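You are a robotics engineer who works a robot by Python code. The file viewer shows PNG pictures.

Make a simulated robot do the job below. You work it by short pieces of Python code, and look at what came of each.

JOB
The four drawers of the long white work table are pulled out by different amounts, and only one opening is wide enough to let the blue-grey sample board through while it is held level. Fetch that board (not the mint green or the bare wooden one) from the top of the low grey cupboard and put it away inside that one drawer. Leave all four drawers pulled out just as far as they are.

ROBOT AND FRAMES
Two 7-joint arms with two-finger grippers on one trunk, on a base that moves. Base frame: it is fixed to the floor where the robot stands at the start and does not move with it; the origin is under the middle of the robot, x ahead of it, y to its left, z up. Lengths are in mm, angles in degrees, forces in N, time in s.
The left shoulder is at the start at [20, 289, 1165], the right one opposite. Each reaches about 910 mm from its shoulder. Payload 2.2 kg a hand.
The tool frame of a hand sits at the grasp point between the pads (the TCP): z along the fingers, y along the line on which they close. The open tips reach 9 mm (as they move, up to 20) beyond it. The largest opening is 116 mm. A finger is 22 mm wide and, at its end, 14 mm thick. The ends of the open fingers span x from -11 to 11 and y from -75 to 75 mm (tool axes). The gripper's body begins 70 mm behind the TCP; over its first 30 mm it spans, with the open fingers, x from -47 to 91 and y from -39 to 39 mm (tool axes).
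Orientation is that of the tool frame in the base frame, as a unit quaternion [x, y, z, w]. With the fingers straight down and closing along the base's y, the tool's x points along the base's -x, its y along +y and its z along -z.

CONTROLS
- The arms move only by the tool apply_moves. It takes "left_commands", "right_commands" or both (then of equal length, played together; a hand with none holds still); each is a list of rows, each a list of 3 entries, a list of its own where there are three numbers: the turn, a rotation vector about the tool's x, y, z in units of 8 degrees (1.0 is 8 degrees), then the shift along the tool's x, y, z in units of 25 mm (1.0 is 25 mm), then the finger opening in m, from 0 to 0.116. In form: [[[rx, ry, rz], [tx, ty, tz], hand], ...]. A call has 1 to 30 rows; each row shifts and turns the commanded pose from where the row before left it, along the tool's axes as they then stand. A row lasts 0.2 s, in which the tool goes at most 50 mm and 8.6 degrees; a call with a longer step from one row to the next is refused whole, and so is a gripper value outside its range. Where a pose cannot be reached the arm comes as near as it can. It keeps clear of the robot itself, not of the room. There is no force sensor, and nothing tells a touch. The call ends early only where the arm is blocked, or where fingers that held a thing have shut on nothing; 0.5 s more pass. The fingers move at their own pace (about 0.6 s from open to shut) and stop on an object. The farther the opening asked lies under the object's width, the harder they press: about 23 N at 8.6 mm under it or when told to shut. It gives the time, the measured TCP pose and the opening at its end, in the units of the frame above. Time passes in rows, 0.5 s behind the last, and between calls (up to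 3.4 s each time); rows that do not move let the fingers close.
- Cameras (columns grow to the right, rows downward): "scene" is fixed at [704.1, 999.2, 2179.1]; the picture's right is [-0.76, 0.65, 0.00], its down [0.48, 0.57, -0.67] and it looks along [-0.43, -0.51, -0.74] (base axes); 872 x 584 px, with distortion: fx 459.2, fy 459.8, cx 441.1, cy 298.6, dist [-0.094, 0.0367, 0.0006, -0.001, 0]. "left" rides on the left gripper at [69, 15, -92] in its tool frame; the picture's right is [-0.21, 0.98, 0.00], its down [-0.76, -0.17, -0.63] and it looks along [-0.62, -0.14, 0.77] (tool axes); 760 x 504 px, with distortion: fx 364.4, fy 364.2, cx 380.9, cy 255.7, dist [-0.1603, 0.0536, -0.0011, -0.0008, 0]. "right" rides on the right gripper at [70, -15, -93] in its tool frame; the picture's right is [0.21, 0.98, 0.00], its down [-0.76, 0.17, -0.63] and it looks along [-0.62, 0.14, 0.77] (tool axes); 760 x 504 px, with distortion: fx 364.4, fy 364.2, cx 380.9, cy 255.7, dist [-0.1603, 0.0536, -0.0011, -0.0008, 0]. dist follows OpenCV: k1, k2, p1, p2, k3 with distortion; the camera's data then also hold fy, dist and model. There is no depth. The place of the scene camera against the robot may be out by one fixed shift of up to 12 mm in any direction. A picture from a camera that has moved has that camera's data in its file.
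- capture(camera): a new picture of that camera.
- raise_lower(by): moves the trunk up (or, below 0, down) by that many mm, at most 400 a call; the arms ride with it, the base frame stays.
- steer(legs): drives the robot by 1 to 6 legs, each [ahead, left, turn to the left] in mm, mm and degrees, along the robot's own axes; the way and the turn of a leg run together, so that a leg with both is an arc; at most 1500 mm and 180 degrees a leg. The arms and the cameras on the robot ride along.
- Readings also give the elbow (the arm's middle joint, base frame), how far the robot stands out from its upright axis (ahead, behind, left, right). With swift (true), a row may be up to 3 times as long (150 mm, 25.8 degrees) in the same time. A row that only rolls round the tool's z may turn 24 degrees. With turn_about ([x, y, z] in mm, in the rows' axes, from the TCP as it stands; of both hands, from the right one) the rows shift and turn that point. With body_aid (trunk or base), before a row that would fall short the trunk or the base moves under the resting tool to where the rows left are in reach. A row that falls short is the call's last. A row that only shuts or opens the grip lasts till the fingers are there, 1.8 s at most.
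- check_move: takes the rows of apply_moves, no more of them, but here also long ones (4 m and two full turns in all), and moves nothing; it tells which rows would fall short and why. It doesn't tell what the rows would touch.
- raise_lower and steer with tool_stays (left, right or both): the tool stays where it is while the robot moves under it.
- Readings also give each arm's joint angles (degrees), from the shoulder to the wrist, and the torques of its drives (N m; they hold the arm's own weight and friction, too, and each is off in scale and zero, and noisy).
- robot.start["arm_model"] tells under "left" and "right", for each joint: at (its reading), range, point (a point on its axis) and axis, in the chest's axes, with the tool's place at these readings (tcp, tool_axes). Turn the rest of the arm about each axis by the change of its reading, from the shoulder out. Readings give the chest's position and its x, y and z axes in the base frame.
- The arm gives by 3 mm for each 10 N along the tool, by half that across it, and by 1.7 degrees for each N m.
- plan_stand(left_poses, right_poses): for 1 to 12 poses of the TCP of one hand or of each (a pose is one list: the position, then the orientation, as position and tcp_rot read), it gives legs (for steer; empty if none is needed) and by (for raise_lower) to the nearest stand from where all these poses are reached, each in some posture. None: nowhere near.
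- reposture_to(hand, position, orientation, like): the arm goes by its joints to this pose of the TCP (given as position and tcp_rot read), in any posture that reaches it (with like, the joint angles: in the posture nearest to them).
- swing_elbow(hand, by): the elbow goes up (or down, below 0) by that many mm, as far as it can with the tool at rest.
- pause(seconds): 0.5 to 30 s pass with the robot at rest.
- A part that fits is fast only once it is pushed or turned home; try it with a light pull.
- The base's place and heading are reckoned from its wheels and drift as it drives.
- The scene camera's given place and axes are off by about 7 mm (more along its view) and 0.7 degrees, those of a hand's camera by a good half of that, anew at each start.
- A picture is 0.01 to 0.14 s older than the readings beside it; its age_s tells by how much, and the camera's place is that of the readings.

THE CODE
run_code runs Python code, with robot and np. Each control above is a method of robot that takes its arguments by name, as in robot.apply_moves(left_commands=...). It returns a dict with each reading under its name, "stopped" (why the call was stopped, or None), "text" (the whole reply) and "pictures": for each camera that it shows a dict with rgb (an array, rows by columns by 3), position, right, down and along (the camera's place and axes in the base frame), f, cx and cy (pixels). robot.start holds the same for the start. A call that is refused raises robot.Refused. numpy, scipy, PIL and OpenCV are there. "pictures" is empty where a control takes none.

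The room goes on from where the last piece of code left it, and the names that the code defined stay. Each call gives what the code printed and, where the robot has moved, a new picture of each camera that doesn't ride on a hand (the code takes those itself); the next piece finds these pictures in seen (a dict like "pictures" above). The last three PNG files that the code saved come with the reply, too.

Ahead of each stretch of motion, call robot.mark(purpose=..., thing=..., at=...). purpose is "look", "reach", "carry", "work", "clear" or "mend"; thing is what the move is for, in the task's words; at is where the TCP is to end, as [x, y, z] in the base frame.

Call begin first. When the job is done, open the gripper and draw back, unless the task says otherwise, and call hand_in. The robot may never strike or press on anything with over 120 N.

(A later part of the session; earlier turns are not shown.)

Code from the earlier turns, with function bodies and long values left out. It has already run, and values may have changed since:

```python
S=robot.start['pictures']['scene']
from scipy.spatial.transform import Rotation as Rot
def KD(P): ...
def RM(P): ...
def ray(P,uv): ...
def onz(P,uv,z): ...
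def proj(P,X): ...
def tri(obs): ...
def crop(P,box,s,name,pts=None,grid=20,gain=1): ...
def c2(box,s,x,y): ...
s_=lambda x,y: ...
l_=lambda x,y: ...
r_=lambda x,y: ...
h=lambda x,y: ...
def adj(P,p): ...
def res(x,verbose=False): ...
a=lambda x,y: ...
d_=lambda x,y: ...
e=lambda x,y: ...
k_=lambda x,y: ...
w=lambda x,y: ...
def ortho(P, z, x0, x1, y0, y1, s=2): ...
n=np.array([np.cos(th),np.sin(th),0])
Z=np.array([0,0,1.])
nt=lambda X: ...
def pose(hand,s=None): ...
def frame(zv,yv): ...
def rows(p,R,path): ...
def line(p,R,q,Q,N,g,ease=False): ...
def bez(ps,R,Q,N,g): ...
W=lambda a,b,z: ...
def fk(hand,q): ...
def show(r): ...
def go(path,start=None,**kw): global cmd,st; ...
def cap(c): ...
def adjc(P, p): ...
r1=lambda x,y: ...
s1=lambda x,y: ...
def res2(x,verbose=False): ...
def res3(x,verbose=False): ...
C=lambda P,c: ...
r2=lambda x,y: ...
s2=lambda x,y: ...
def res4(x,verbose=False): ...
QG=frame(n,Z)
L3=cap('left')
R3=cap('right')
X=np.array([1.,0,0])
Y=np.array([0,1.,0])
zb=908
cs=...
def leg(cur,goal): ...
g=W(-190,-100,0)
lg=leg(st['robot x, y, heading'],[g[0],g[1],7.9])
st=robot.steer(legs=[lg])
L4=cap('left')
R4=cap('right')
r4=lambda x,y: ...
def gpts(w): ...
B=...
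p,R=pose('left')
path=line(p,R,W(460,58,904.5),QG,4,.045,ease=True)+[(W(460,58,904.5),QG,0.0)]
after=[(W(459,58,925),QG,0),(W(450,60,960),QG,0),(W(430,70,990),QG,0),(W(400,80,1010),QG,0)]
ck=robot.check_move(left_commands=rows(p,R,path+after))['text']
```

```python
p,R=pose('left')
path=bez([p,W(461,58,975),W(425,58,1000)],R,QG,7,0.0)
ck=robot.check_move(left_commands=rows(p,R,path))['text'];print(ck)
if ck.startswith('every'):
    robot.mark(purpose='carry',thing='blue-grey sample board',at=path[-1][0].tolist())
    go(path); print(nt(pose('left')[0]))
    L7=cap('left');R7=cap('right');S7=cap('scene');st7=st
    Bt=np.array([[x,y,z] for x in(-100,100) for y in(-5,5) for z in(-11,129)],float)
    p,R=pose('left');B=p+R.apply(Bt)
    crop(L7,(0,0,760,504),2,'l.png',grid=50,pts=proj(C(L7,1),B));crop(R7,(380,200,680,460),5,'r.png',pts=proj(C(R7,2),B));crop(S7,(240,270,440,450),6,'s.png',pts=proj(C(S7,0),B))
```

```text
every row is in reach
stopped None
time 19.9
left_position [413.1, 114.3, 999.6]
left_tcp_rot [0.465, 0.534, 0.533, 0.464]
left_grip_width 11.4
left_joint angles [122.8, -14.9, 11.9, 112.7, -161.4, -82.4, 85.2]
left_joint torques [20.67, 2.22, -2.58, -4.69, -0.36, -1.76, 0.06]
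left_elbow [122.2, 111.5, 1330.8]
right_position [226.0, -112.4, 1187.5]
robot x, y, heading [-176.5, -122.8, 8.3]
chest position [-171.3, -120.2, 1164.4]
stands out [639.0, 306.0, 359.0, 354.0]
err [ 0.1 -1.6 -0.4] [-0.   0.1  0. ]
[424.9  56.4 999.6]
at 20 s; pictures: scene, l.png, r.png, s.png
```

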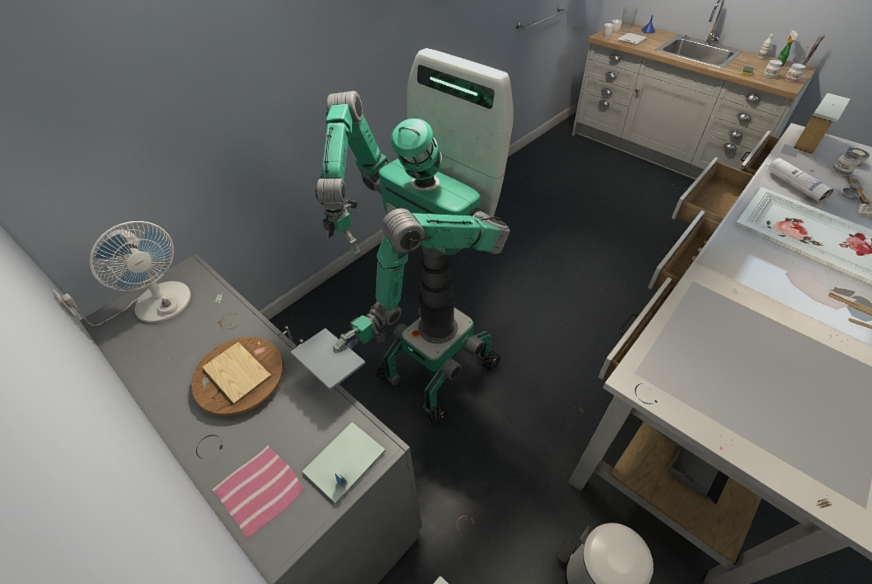

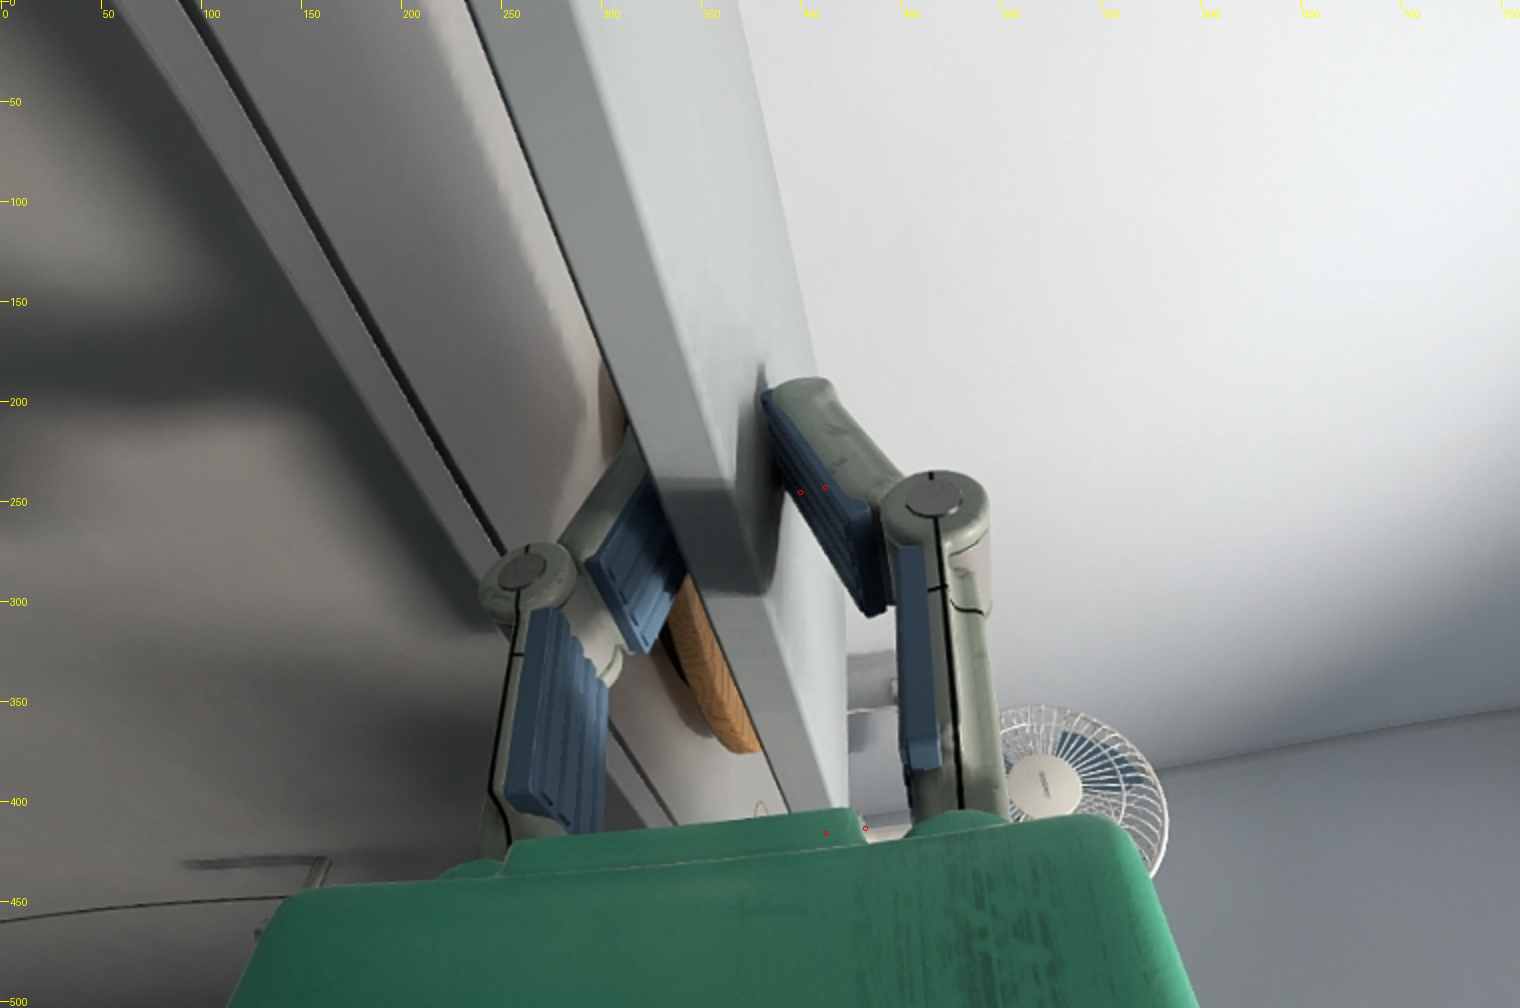

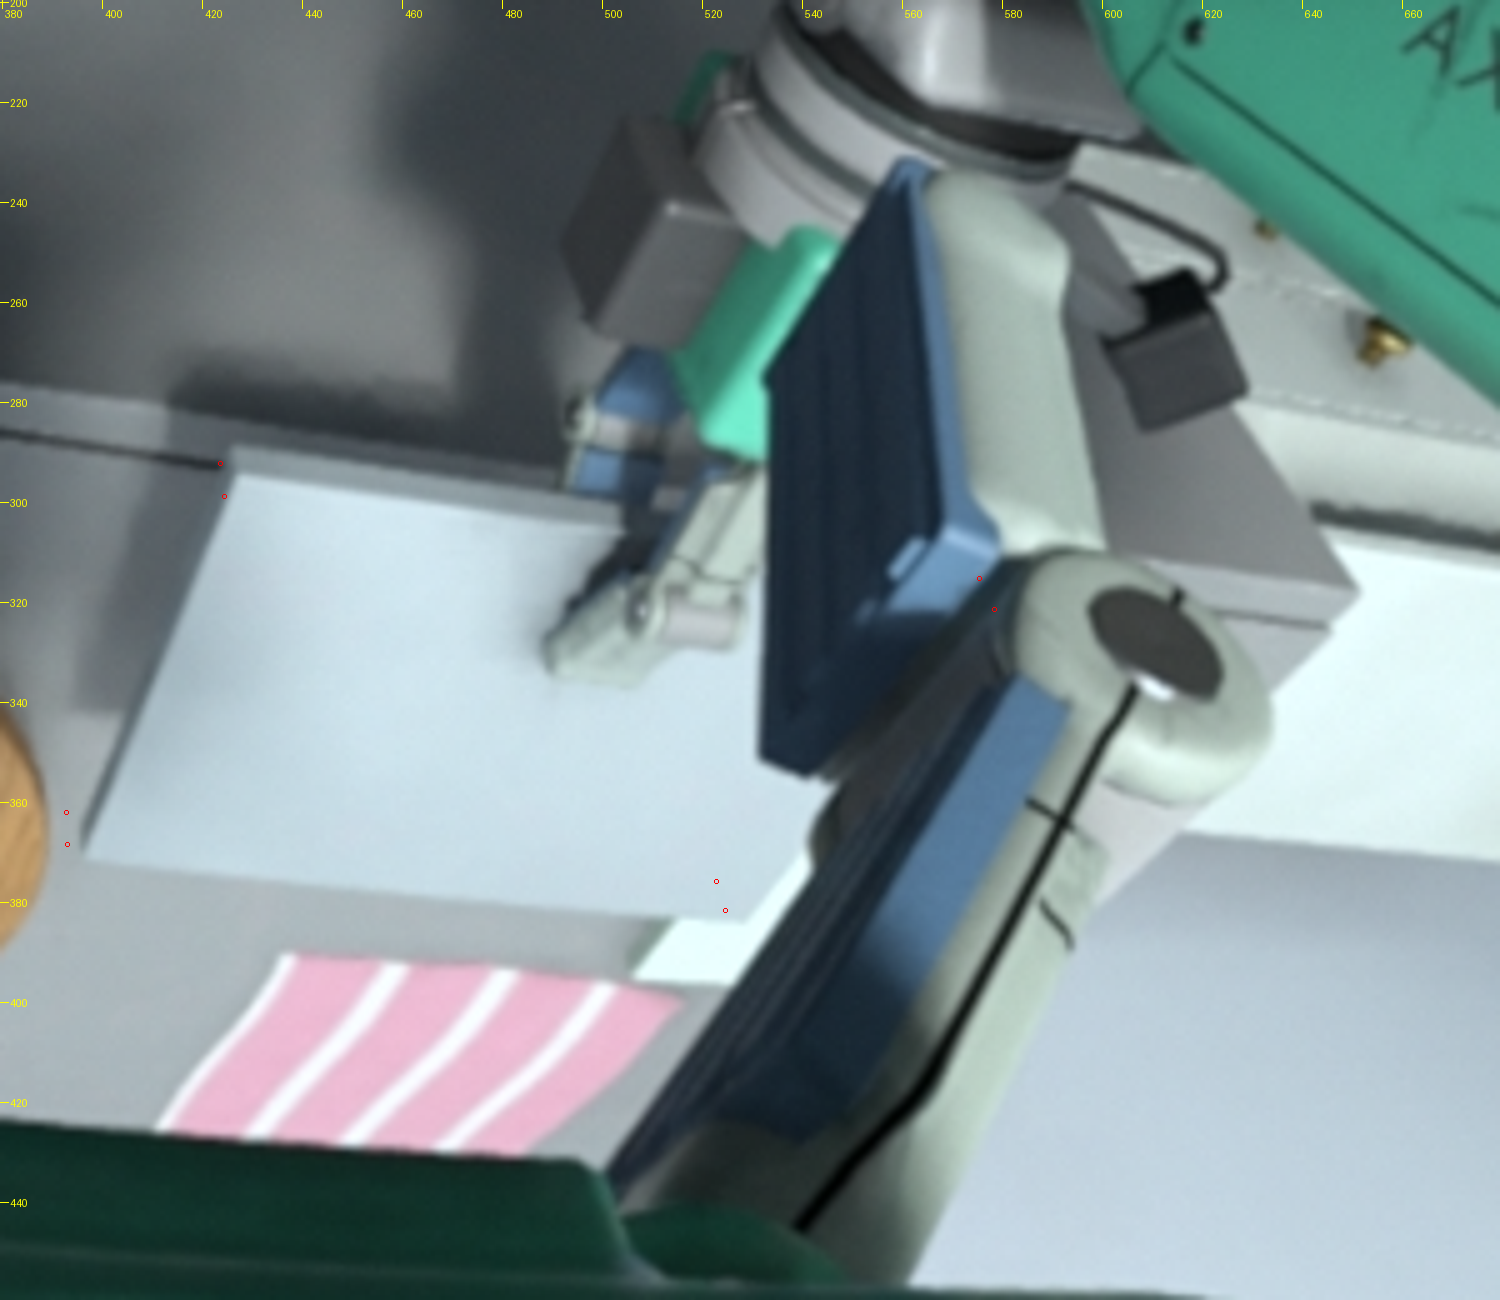

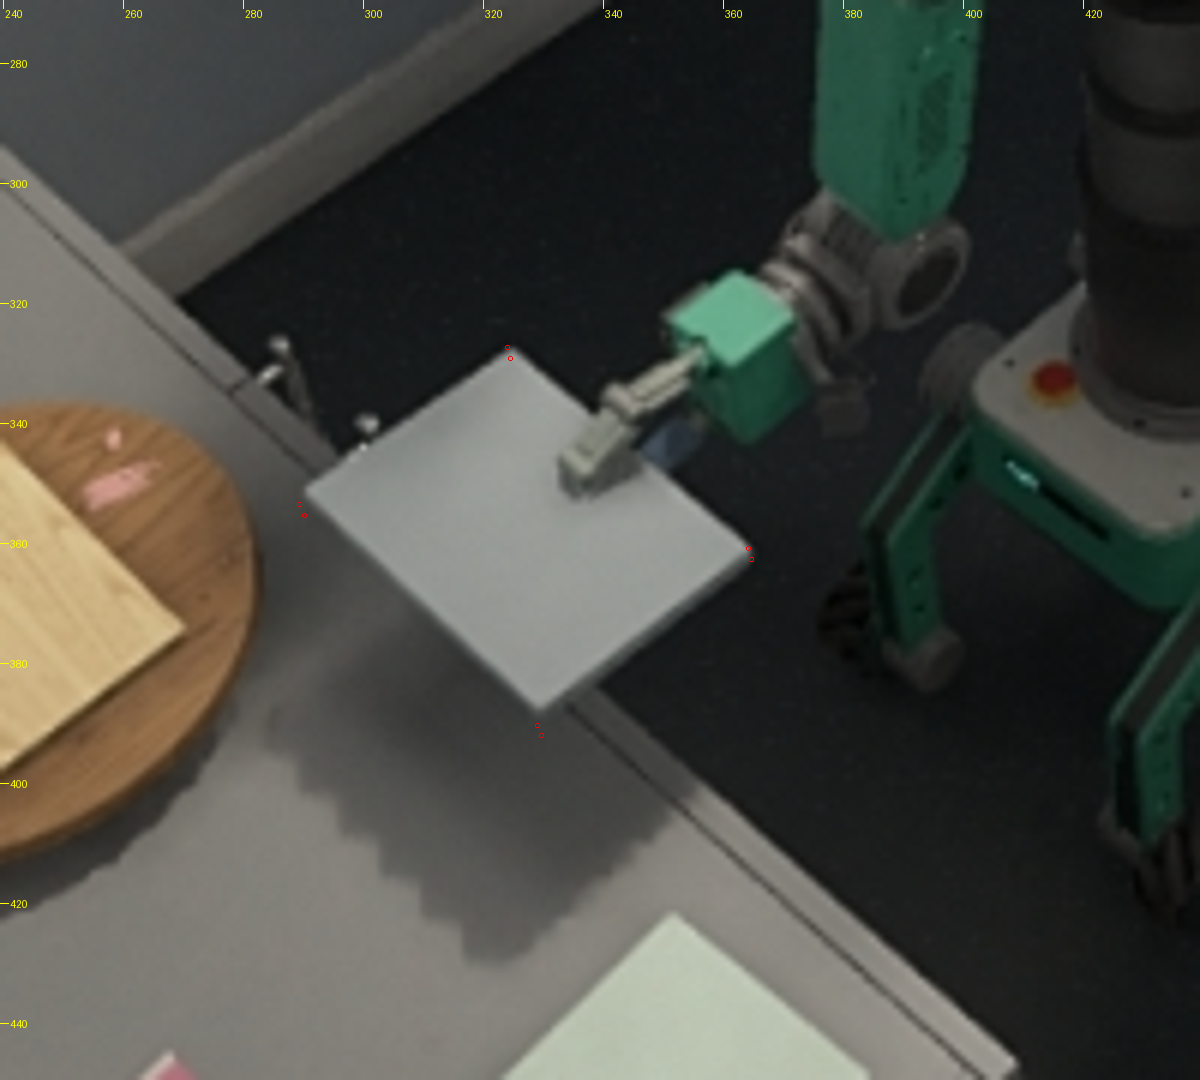

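```python
Sc=C(S,0)
a=lambda x,y:c2((550,340),8,x,y); e=lambda x,y:c2((580,100),5,x,y)
print('leg',nt(onz(Sc,a(145,1135),0)),nt(onz(Sc,a(243,1210),0)))
for z in (880,900):
    print(z,'table',nt(onz(Sc,a(440,343),z)),nt(onz(Sc,d_(1313,28),z)))
    zz=z-35
    print('   d3 front',nt(onz(Sc,d_(200,783),zz)),nt(onz(Sc,d_(556,367),zz)),'d2',nt(onz(Sc,e(387,838),zz)),'d1',nt(onz(Sc,e(135,1290),zz)),'d4',nt(onz(Sc,d_(820,443),zz)))
    zz=z-55
    print('   d3 inner',nt(onz(Sc,d_(268,812),zz)),nt(onz(Sc,d_(570,435),zz)))
    print('  roll',nt(onz(Sc,k_(1170,830),z+40)),nt(onz(Sc,k_(1430,975),z+40)),'frame',nt(onz(Sc,d_(768,1018),z+25)),nt(onz(Sc,d_(1015,660),z+25)),'post',nt(onz(Sc,k_(1275,740),z)))
bx,by,bh=st['robot x, y, heading'];RB=Rot.from_euler('z',bh,degrees=True);rel=lambda v:RB.apply(v)+np.array([bx,by,0])
def QP(pitch,f): 
    a=np.radians(pitch); return frame(f*np.cos(a)-Z*np.sin(a),Z*np.cos(a)+f*np.sin(a))
f=RB.apply(X);p,R=pose('left');print(RB.inv().apply(p-[bx,by,0]))
for xx,yy in ((560,160),(600,160),(640,160),(600,220),(600,110)):
    path=line(p,R,rel([xx-90,yy,900]),QP(38,f),8,0)+line(rel([xx-90,yy,900]),QP(38,f),rel([xx,yy,800]),QP(38,f),6,0)+line(rel([xx,yy,800]),QP(38,f),rel([xx-20,yy,770]),QP(58,f),6,0)+line(rel([xx-20,yy,770]),QP(58,f),rel([xx-120,yy,1000]),QP(58,f),8,0)
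    print(xx,yy,robot.check_move(left_commands=rows(p,R,path))['text'])
```

```text
leg [-123.2  779.2    0. ] [-122.7  847.4    0. ]
880 table [-94.7 740.  880. ] [-2526.5   736.2   880. ]
   d3 front [-1323.9   509.    845. ] [-1855.9   507.1   845. ] d2 [-771.4  631.6  845. ] d1 [-215.6  691.2  845. ] d4 [-1878.8   647.5   845. ]
   d3 inner [-1355.9   539.4   825. ] [-1827.6   532.8   825. ]
  roll [-1828.8   795.7   920. ] [-1726.6  1065.7   920. ] frame [-1230.4   795.5   905. ] [-1614.8   798.2   905. ] post [-2205.6   832.    880. ]
900 table [-80.3 742.2 900. ] [-2474.7   738.6   900. ]
   d3 front [-1291.5   514.6   865. ] [-1815.6   512.8   865. ] d2 [-747.3  635.5  865. ] d1 [-199.8  694.1  865. ] d4 [-1838.1   651.1   865. ]
   d3 inner [-1323.5   544.5   845. ] [-1788.2   538.1   845. ]
  roll [-1786.4   797.1   940. ] [-1685.9  1062.9   940. ] frame [-1197.9   797.    925. ] [-1576.3   799.6   925. ] post [-2158.7   832.8   900. ]
[617.7 149.5 999.6]
560 160 every row is in reach
600 160 every row is in reach
640 160 every row is in reach
600 220 left hand would fall short: row 6, 11, 12, 13, 14 (row 6: joint 5 at its end (1 is at the shoulder); short by 19.0 mm and 4.0 degrees; another posture of the arm reaches the last pose; with body_aid the robot looks for a place from which the rows are in reach)
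600 110 every row is in reach
at 20 s; pictures: scene
```

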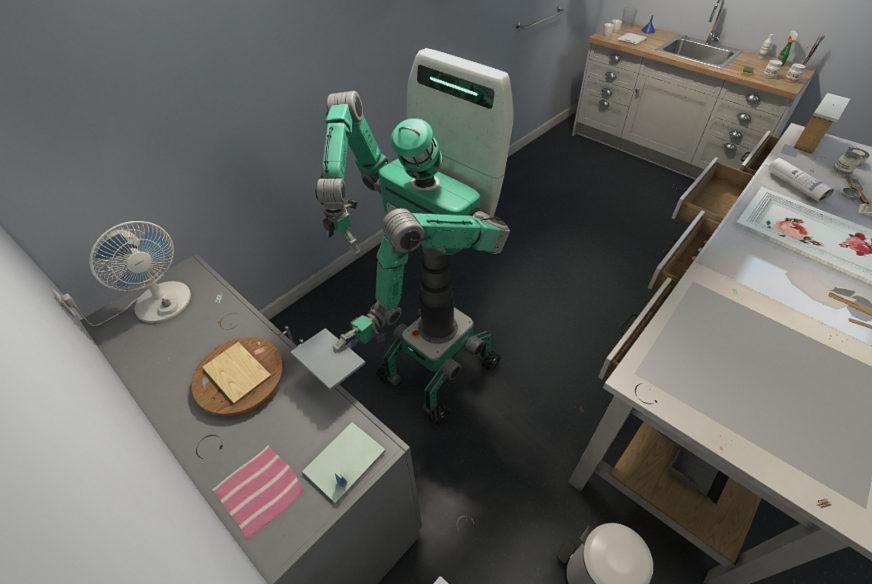

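```python
cur=st['robot x, y, heading']
g1=W(-825,-130,0);g2=W(-1455,-150,0)
g1=[g1[0],g1[1],53.];g2=[g2[0],g2[1],97.9]
legs=[leg(cur,g1),leg(g1,g2)];print(legs)
robot.mark(purpose='carry',thing='blue-grey sample board',at=W(-1605,468,1000).tolist())
st=robot.steer(legs=legs); show(st); print(nt(pose('left')[0]))
L8=cap('left');R8=cap('right');S8=cap('scene');st8=st
p,R=pose('left');B=p+R.apply(Bt)
crop(L8,(0,0,760,504),2,'l.png',grid=50);crop(R8,(0,0,760,504),2,'r.png',grid=50);crop(S8,(600,80,820,250),7,'s.png',pts=proj(C(S8,0),B))
```

```text
[[-612.0474085169402, 220.36274972438395, 44.7], [-265.8164916598791, 589.5877121364687, 44.900000000000006]]
stopped None
time 27.2
left_position [-1677.3, 213.3, 999.4]
left_tcp_rot [-0.066, 0.704, 0.704, -0.067]
left_grip_width 11.4
left_joint angles [122.7, -14.8, 11.8, 112.7, -161.5, -82.4, 85.2]
left_joint torques [20.42, 2.83, -1.51, -4.09, -0.16, -1.65, 0.01]
left_elbow [-1660.0, -73.6, 1330.3]
right_position [-1440.2, 37.1, 1187.9]
robot x, y, heading [-1408.5, -368.8, 101.0]
chest position [-1410.6, -358.2, 1164.9]
stands out [639.0, 299.0, 359.0, 354.0]
[-1632.1   441.8   999.4]
at 27 s; pictures: scene, l.png, r.png, s.png
```

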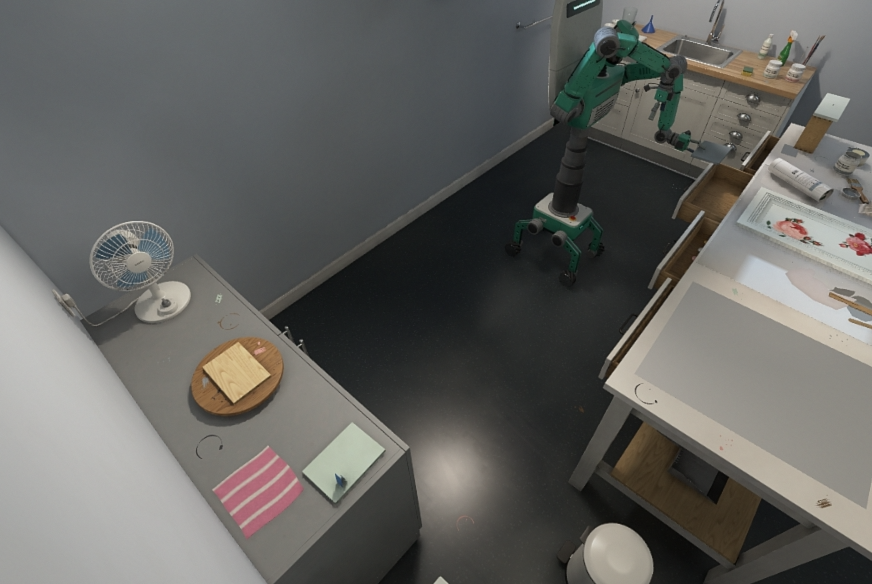

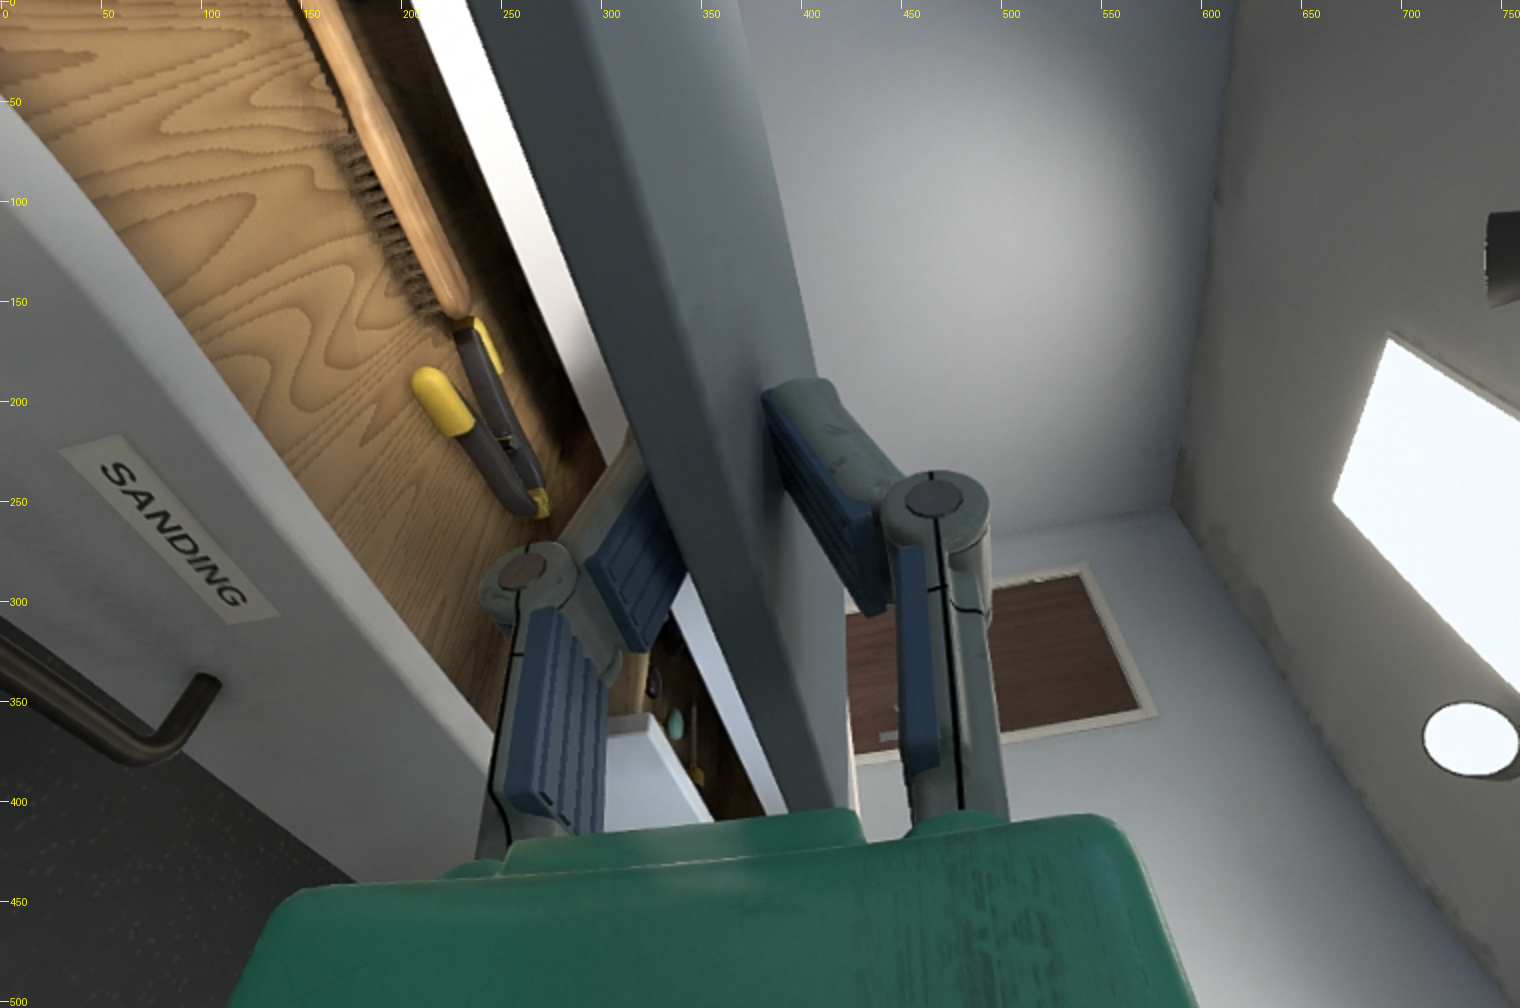

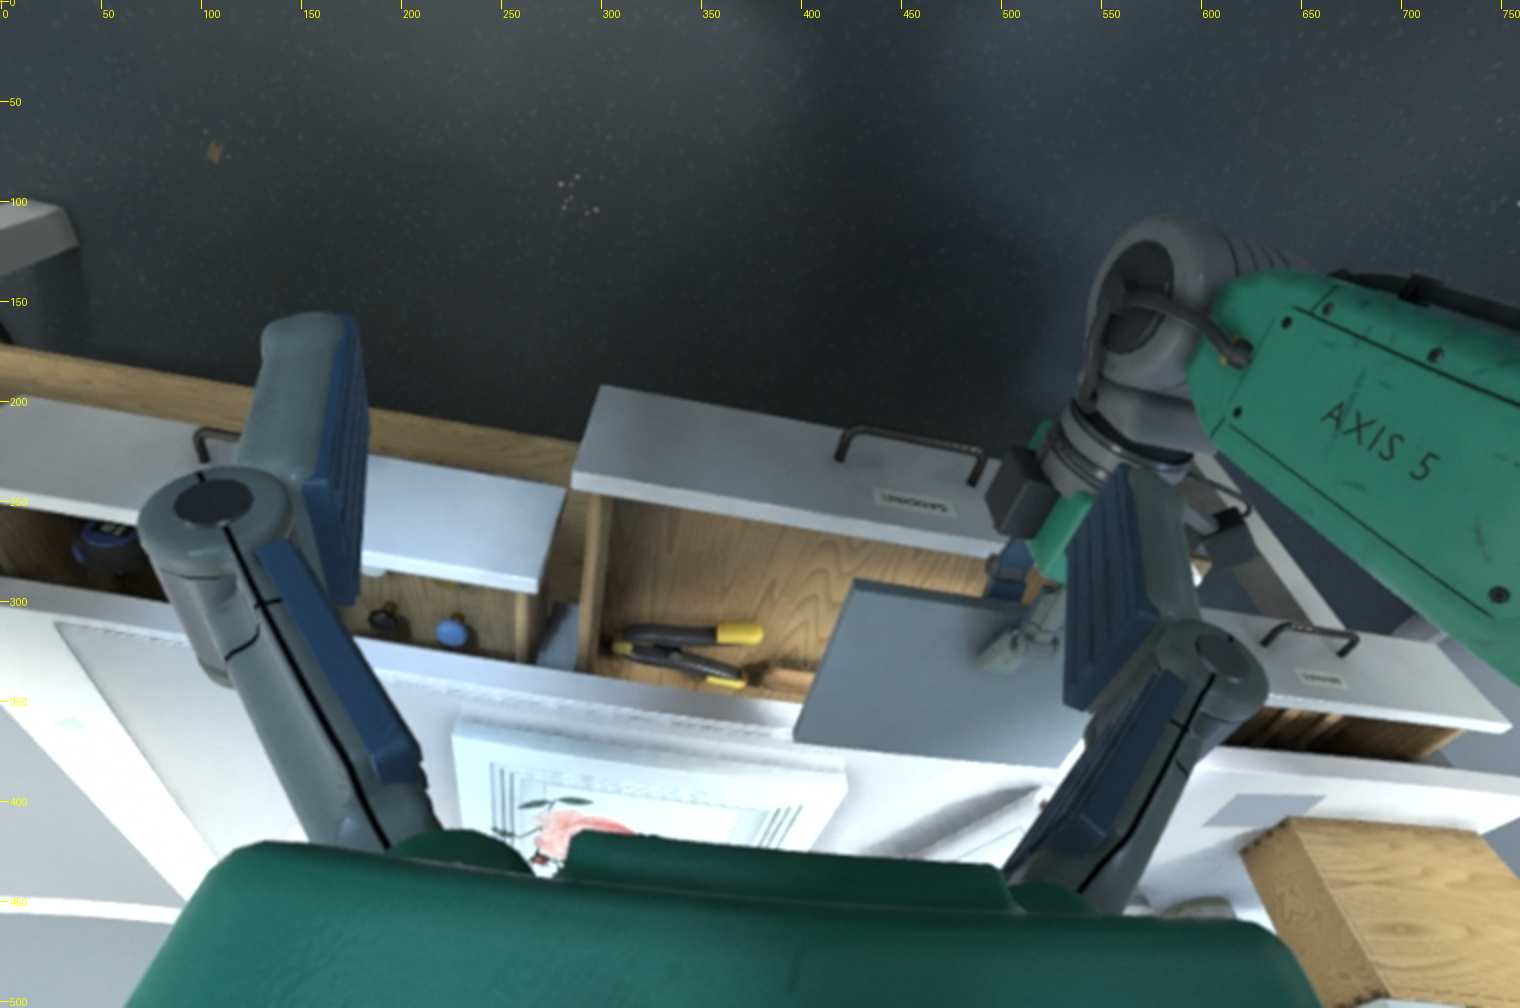

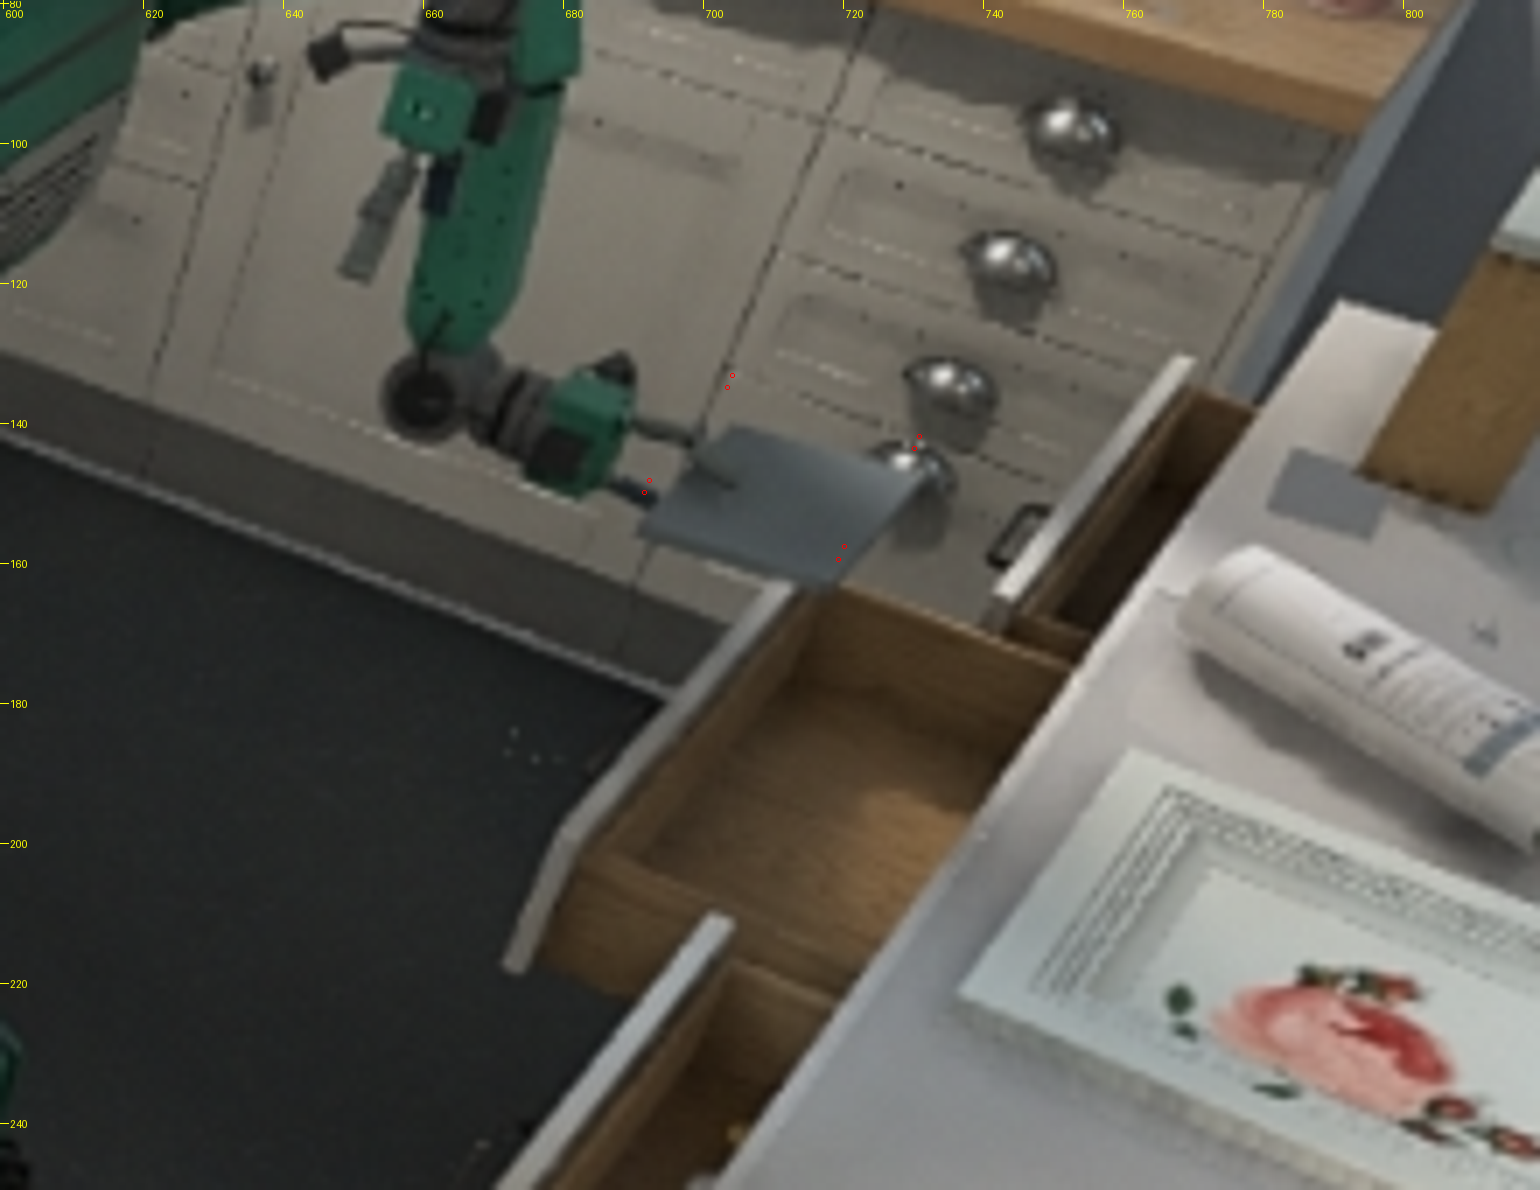

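```python
crop(L8,(0,0,320,280),5,'l.png',gain=1.3);crop(R8,(260,180,520,380),6,'r.png',gain=1.2);crop(L8,(0,200,400,450),4,'s.png',gain=1.6)
```

```text
at 27 s; pictures: l.png, r.png, s.png
```

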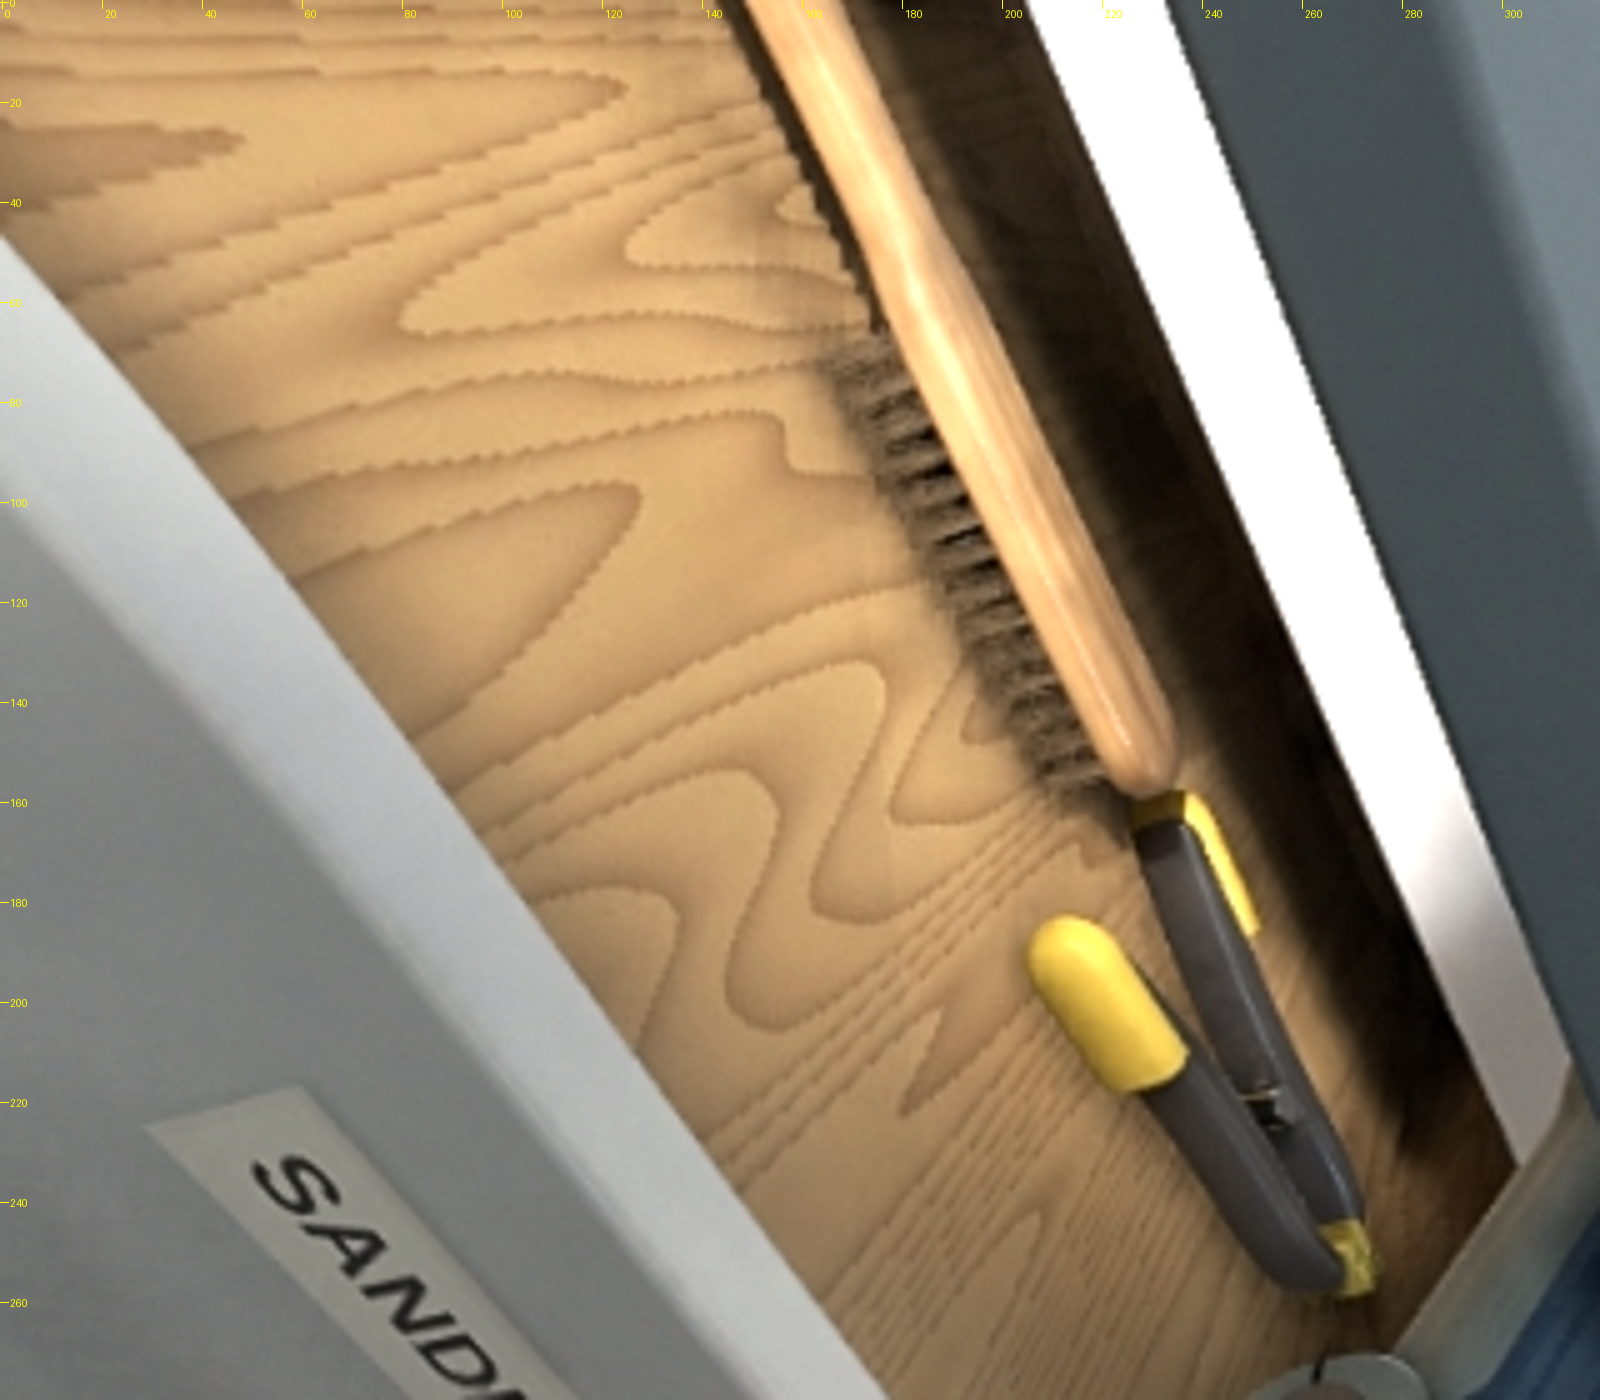

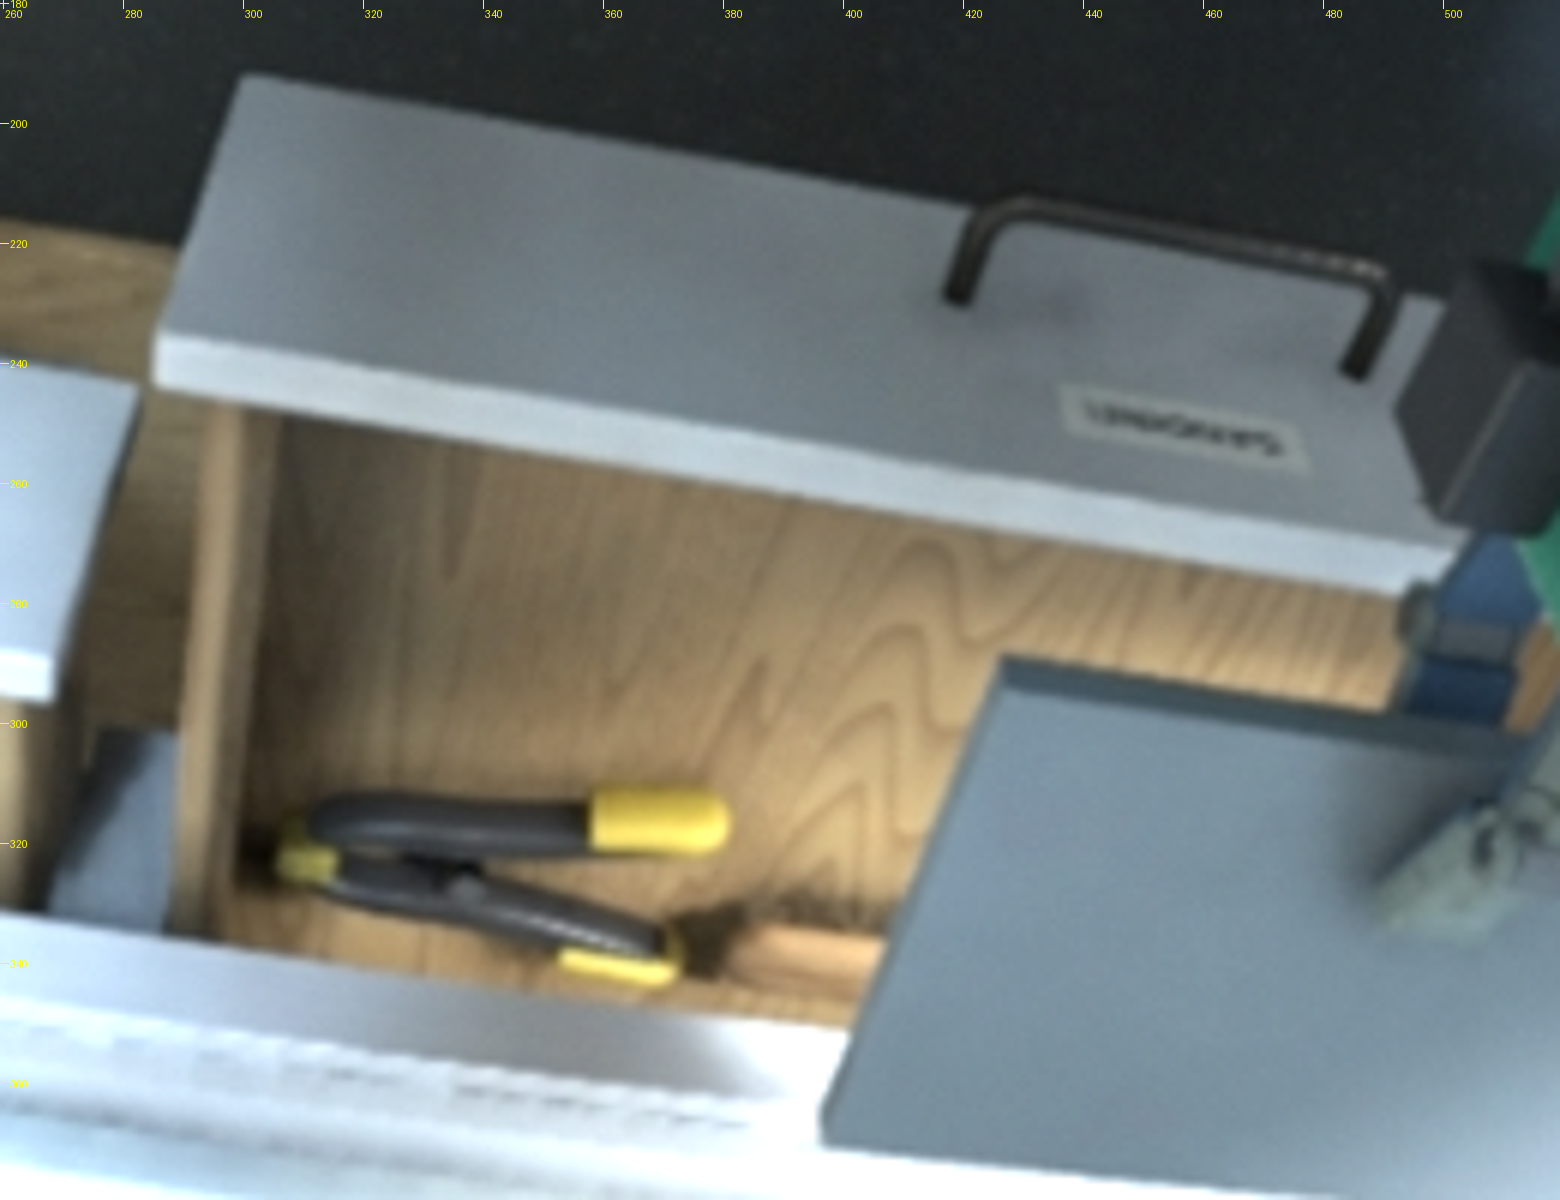

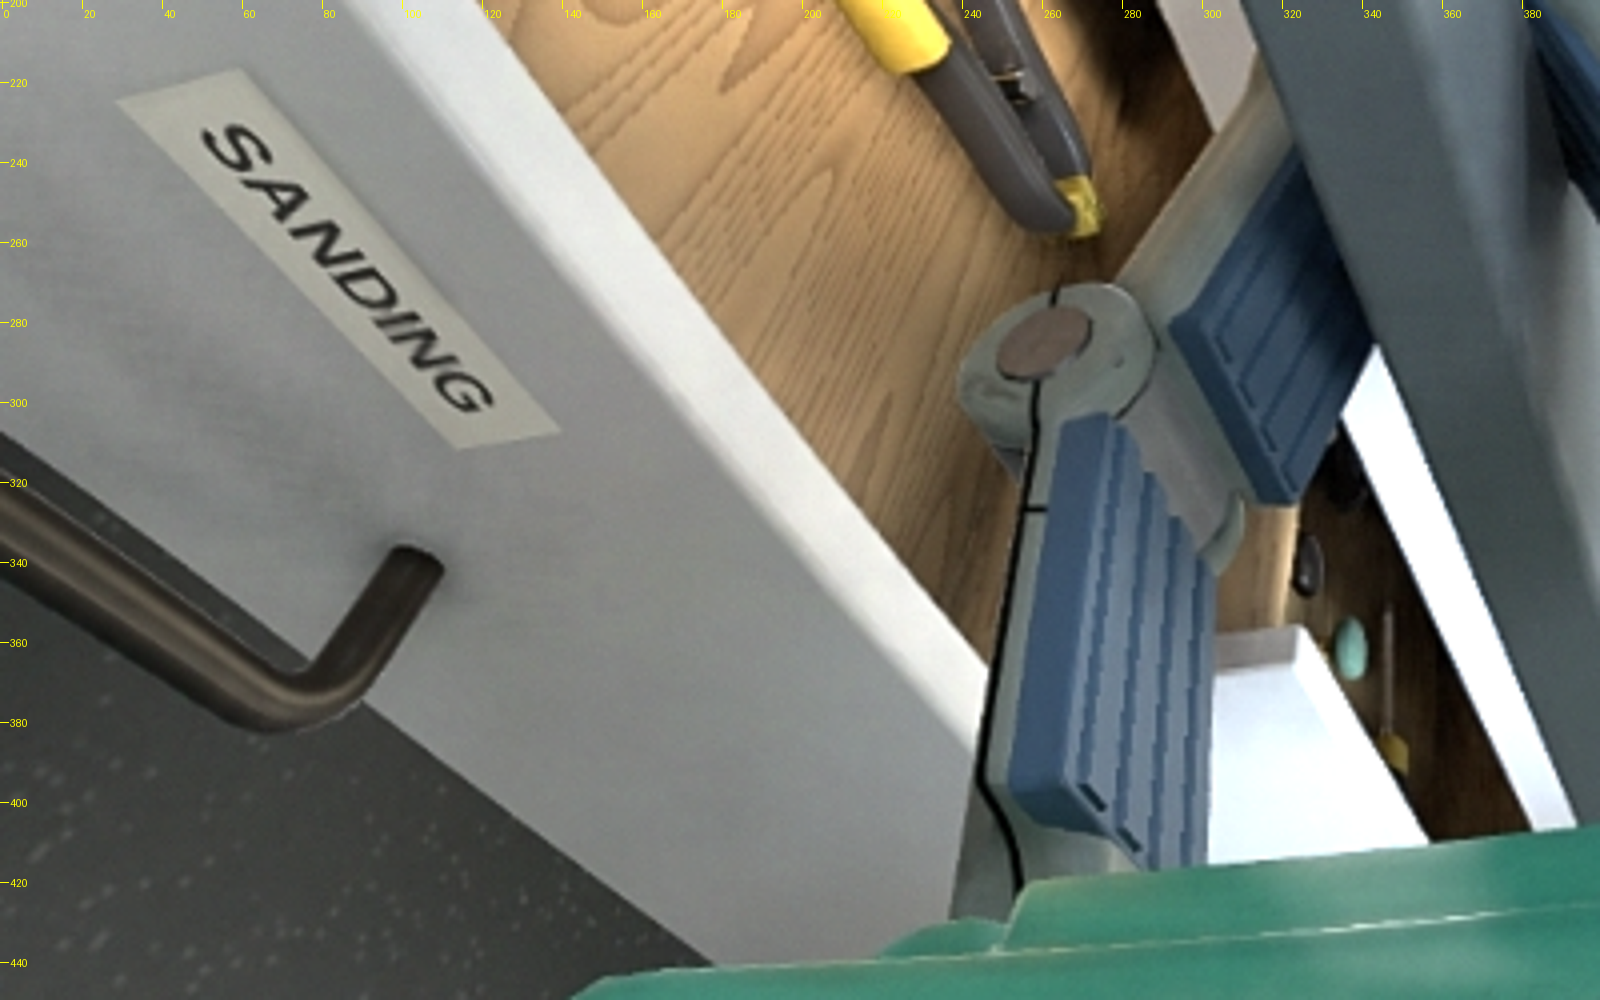

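```python
la=lambda x,y:c2((0,0),5,x,y); lb=lambda x,y:c2((0,200),4,x,y); r8=lambda x,y:c2((260,180),6,x,y)
Lc8,Rc8=C(L8,1),C(R8,2)
def torel(Xw,s):
    bx,by,bh=s['robot x, y, heading'];return Rot.from_euler('z',-bh,degrees=True).apply(np.array(Xw)-[bx,by,0])
M={'grain1':(la(902,1114),r8(768,658)),'grain2':(la(940,1008),r8(765,722)),'grain3':(la(745,1022),r8(930,541)),'grain4':(la(822,908),r8(912,627)),'grain5':(la(895,815),r8(888,706)),'grain6':(la(765,777),r8(978,636)),'grain7':(la(1038,1212),r8(607,700)),
'lab1':(lb(116,101),r8(1294,425)),'lab2':(lb(240,68),r8(1309,472)),'lab3':(lb(458,449),r8(1060,385)),'lab4':(lb(563,431),r8(1066,432)),'handle':(lb(417,558),r8(956,298)),
'clamp':(la(1350,1255),r8(305,862)),'clampY':(la(1256,932),r8(560,965)),'d2a':(lb(1295,663),r8(56,655)),'d2b':(lb(1299,626),r8(54,701))}
for k,(u,v) in M.items():
    Xw,e_=tri([(Lc8,u),(Rc8,v)]);print(k,torel(Xw,st8),e_)
def plane(P,uvs):
    ds=np.array([ray(P,u)[1] for u in uvs]);nv=np.linalg.svd(ds)[2][-1];return nv,nv@P['position']
def line3(obs,s,ys=(-100,150,350)):
    pls=[plane(*o) for o in obs];bx,by,bh=s['robot x, y, heading'];yv=Rot.from_euler('z',bh,degrees=True).apply(Y)
    return [torel(np.linalg.solve(np.array([pls[0][0],pls[1][0],yv]),[pls[0][1],pls[1][1],y+yv@[bx,by,0]]),s) for y in ys]
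print('front top inner',line3([(Lc8,[la(0,236),la(450,795),la(888,1398),lb(985,665)]),(Rc8,[r8(156,386),r8(800,494),r8(1400,594)])],st8))
print('table low edge',line3([(Lc8,[la(1024,0),la(1270,600),la(1517,1165),lb(1535,830)]),(Rc8,[r8(0,911),r8(400,966),r8(840,1030)])],st8))
print('front bottom',line3([(Lc8,[lb(0,432),lb(380,716),lb(712,964)]),(Rc8,[r8(241,73),r8(600,137),r8(970,207)])],st8))
```

```text
grain1 [835.3  68.7 765.9] [array([ 0.1, -0.1]), array([-0. , -0.1])]
grain2 [867.8  75.5 764. ] [array([-0.1,  0.1]), array([-0. ,  0.1])]
grain3 [786.5 111.1 770.6] [array([-10.7,  10.5]), array([0.6, 6.9])]
grain4 [820.9 115.5 772.9] [array([-9. ,  9.3]), array([0.9, 6.2])]
grain5 [856.6 117.8 774. ] [array([-7.8,  8.4]), array([1.2, 5.7])]
grain6 [823.8 140.1 772.4] [array([-11. ,  11.7]), array([1.4, 7.3])]
grain7 [866.6  20.3 761.9] [array([ 1.8, -1.7]), array([-0.1, -1.4])]
lab1 [665.2 174.  821.6] [array([-1.4,  0.7]), array([-0.1,  0.4])]
lab2 [665.3 174.  841.7] [array([-1.9,  1.2]), array([-0.1,  0.6])]
lab3 [665.2 106.8 822.1] [array([-0.4,  0.3]), array([-0.1,  0.2])]
lab4 [665.9 106.1 841.7] [array([-0.8,  0.7]), array([-0.1,  0.4])]
handle [667.3  81.4 788.9] [array([-1.3,  1. ]), array([-0.2,  0.6])]
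clamp [952.8 -71.2 782.3] [array([ 0.5, -0.5]), array([-0.1, -0.5])]
clampY [982.9  25.1 787.5] [array([ 1., -1.]), array([-0.2, -0.9])]
d2a [ 785.3 -143.7  861.7] [array([-0.6,  0.6]), array([-0. ,  0.7])]
d2b [ 800.8 -143.8  862.4] [array([ 0.2, -0.3]), array([-0. , -0.3])]
front top inner [array([ 679.7, -100. ,  866.7]), array([676.6, 150. , 870. ]), array([674.2, 350. , 872.7])]
table low edge [array([ 892.6, -100. ,  867.9]), array([896.9, 150. , 865.2]), array([900.4, 350. , 863. ])]
front bottom [array([ 674.1, -100. ,  728.4]), array([683.9, 150. , 711.1]), array([691.8, 350. , 697.2])]
at 27 s; pictures: none, as the robot has not moved
```

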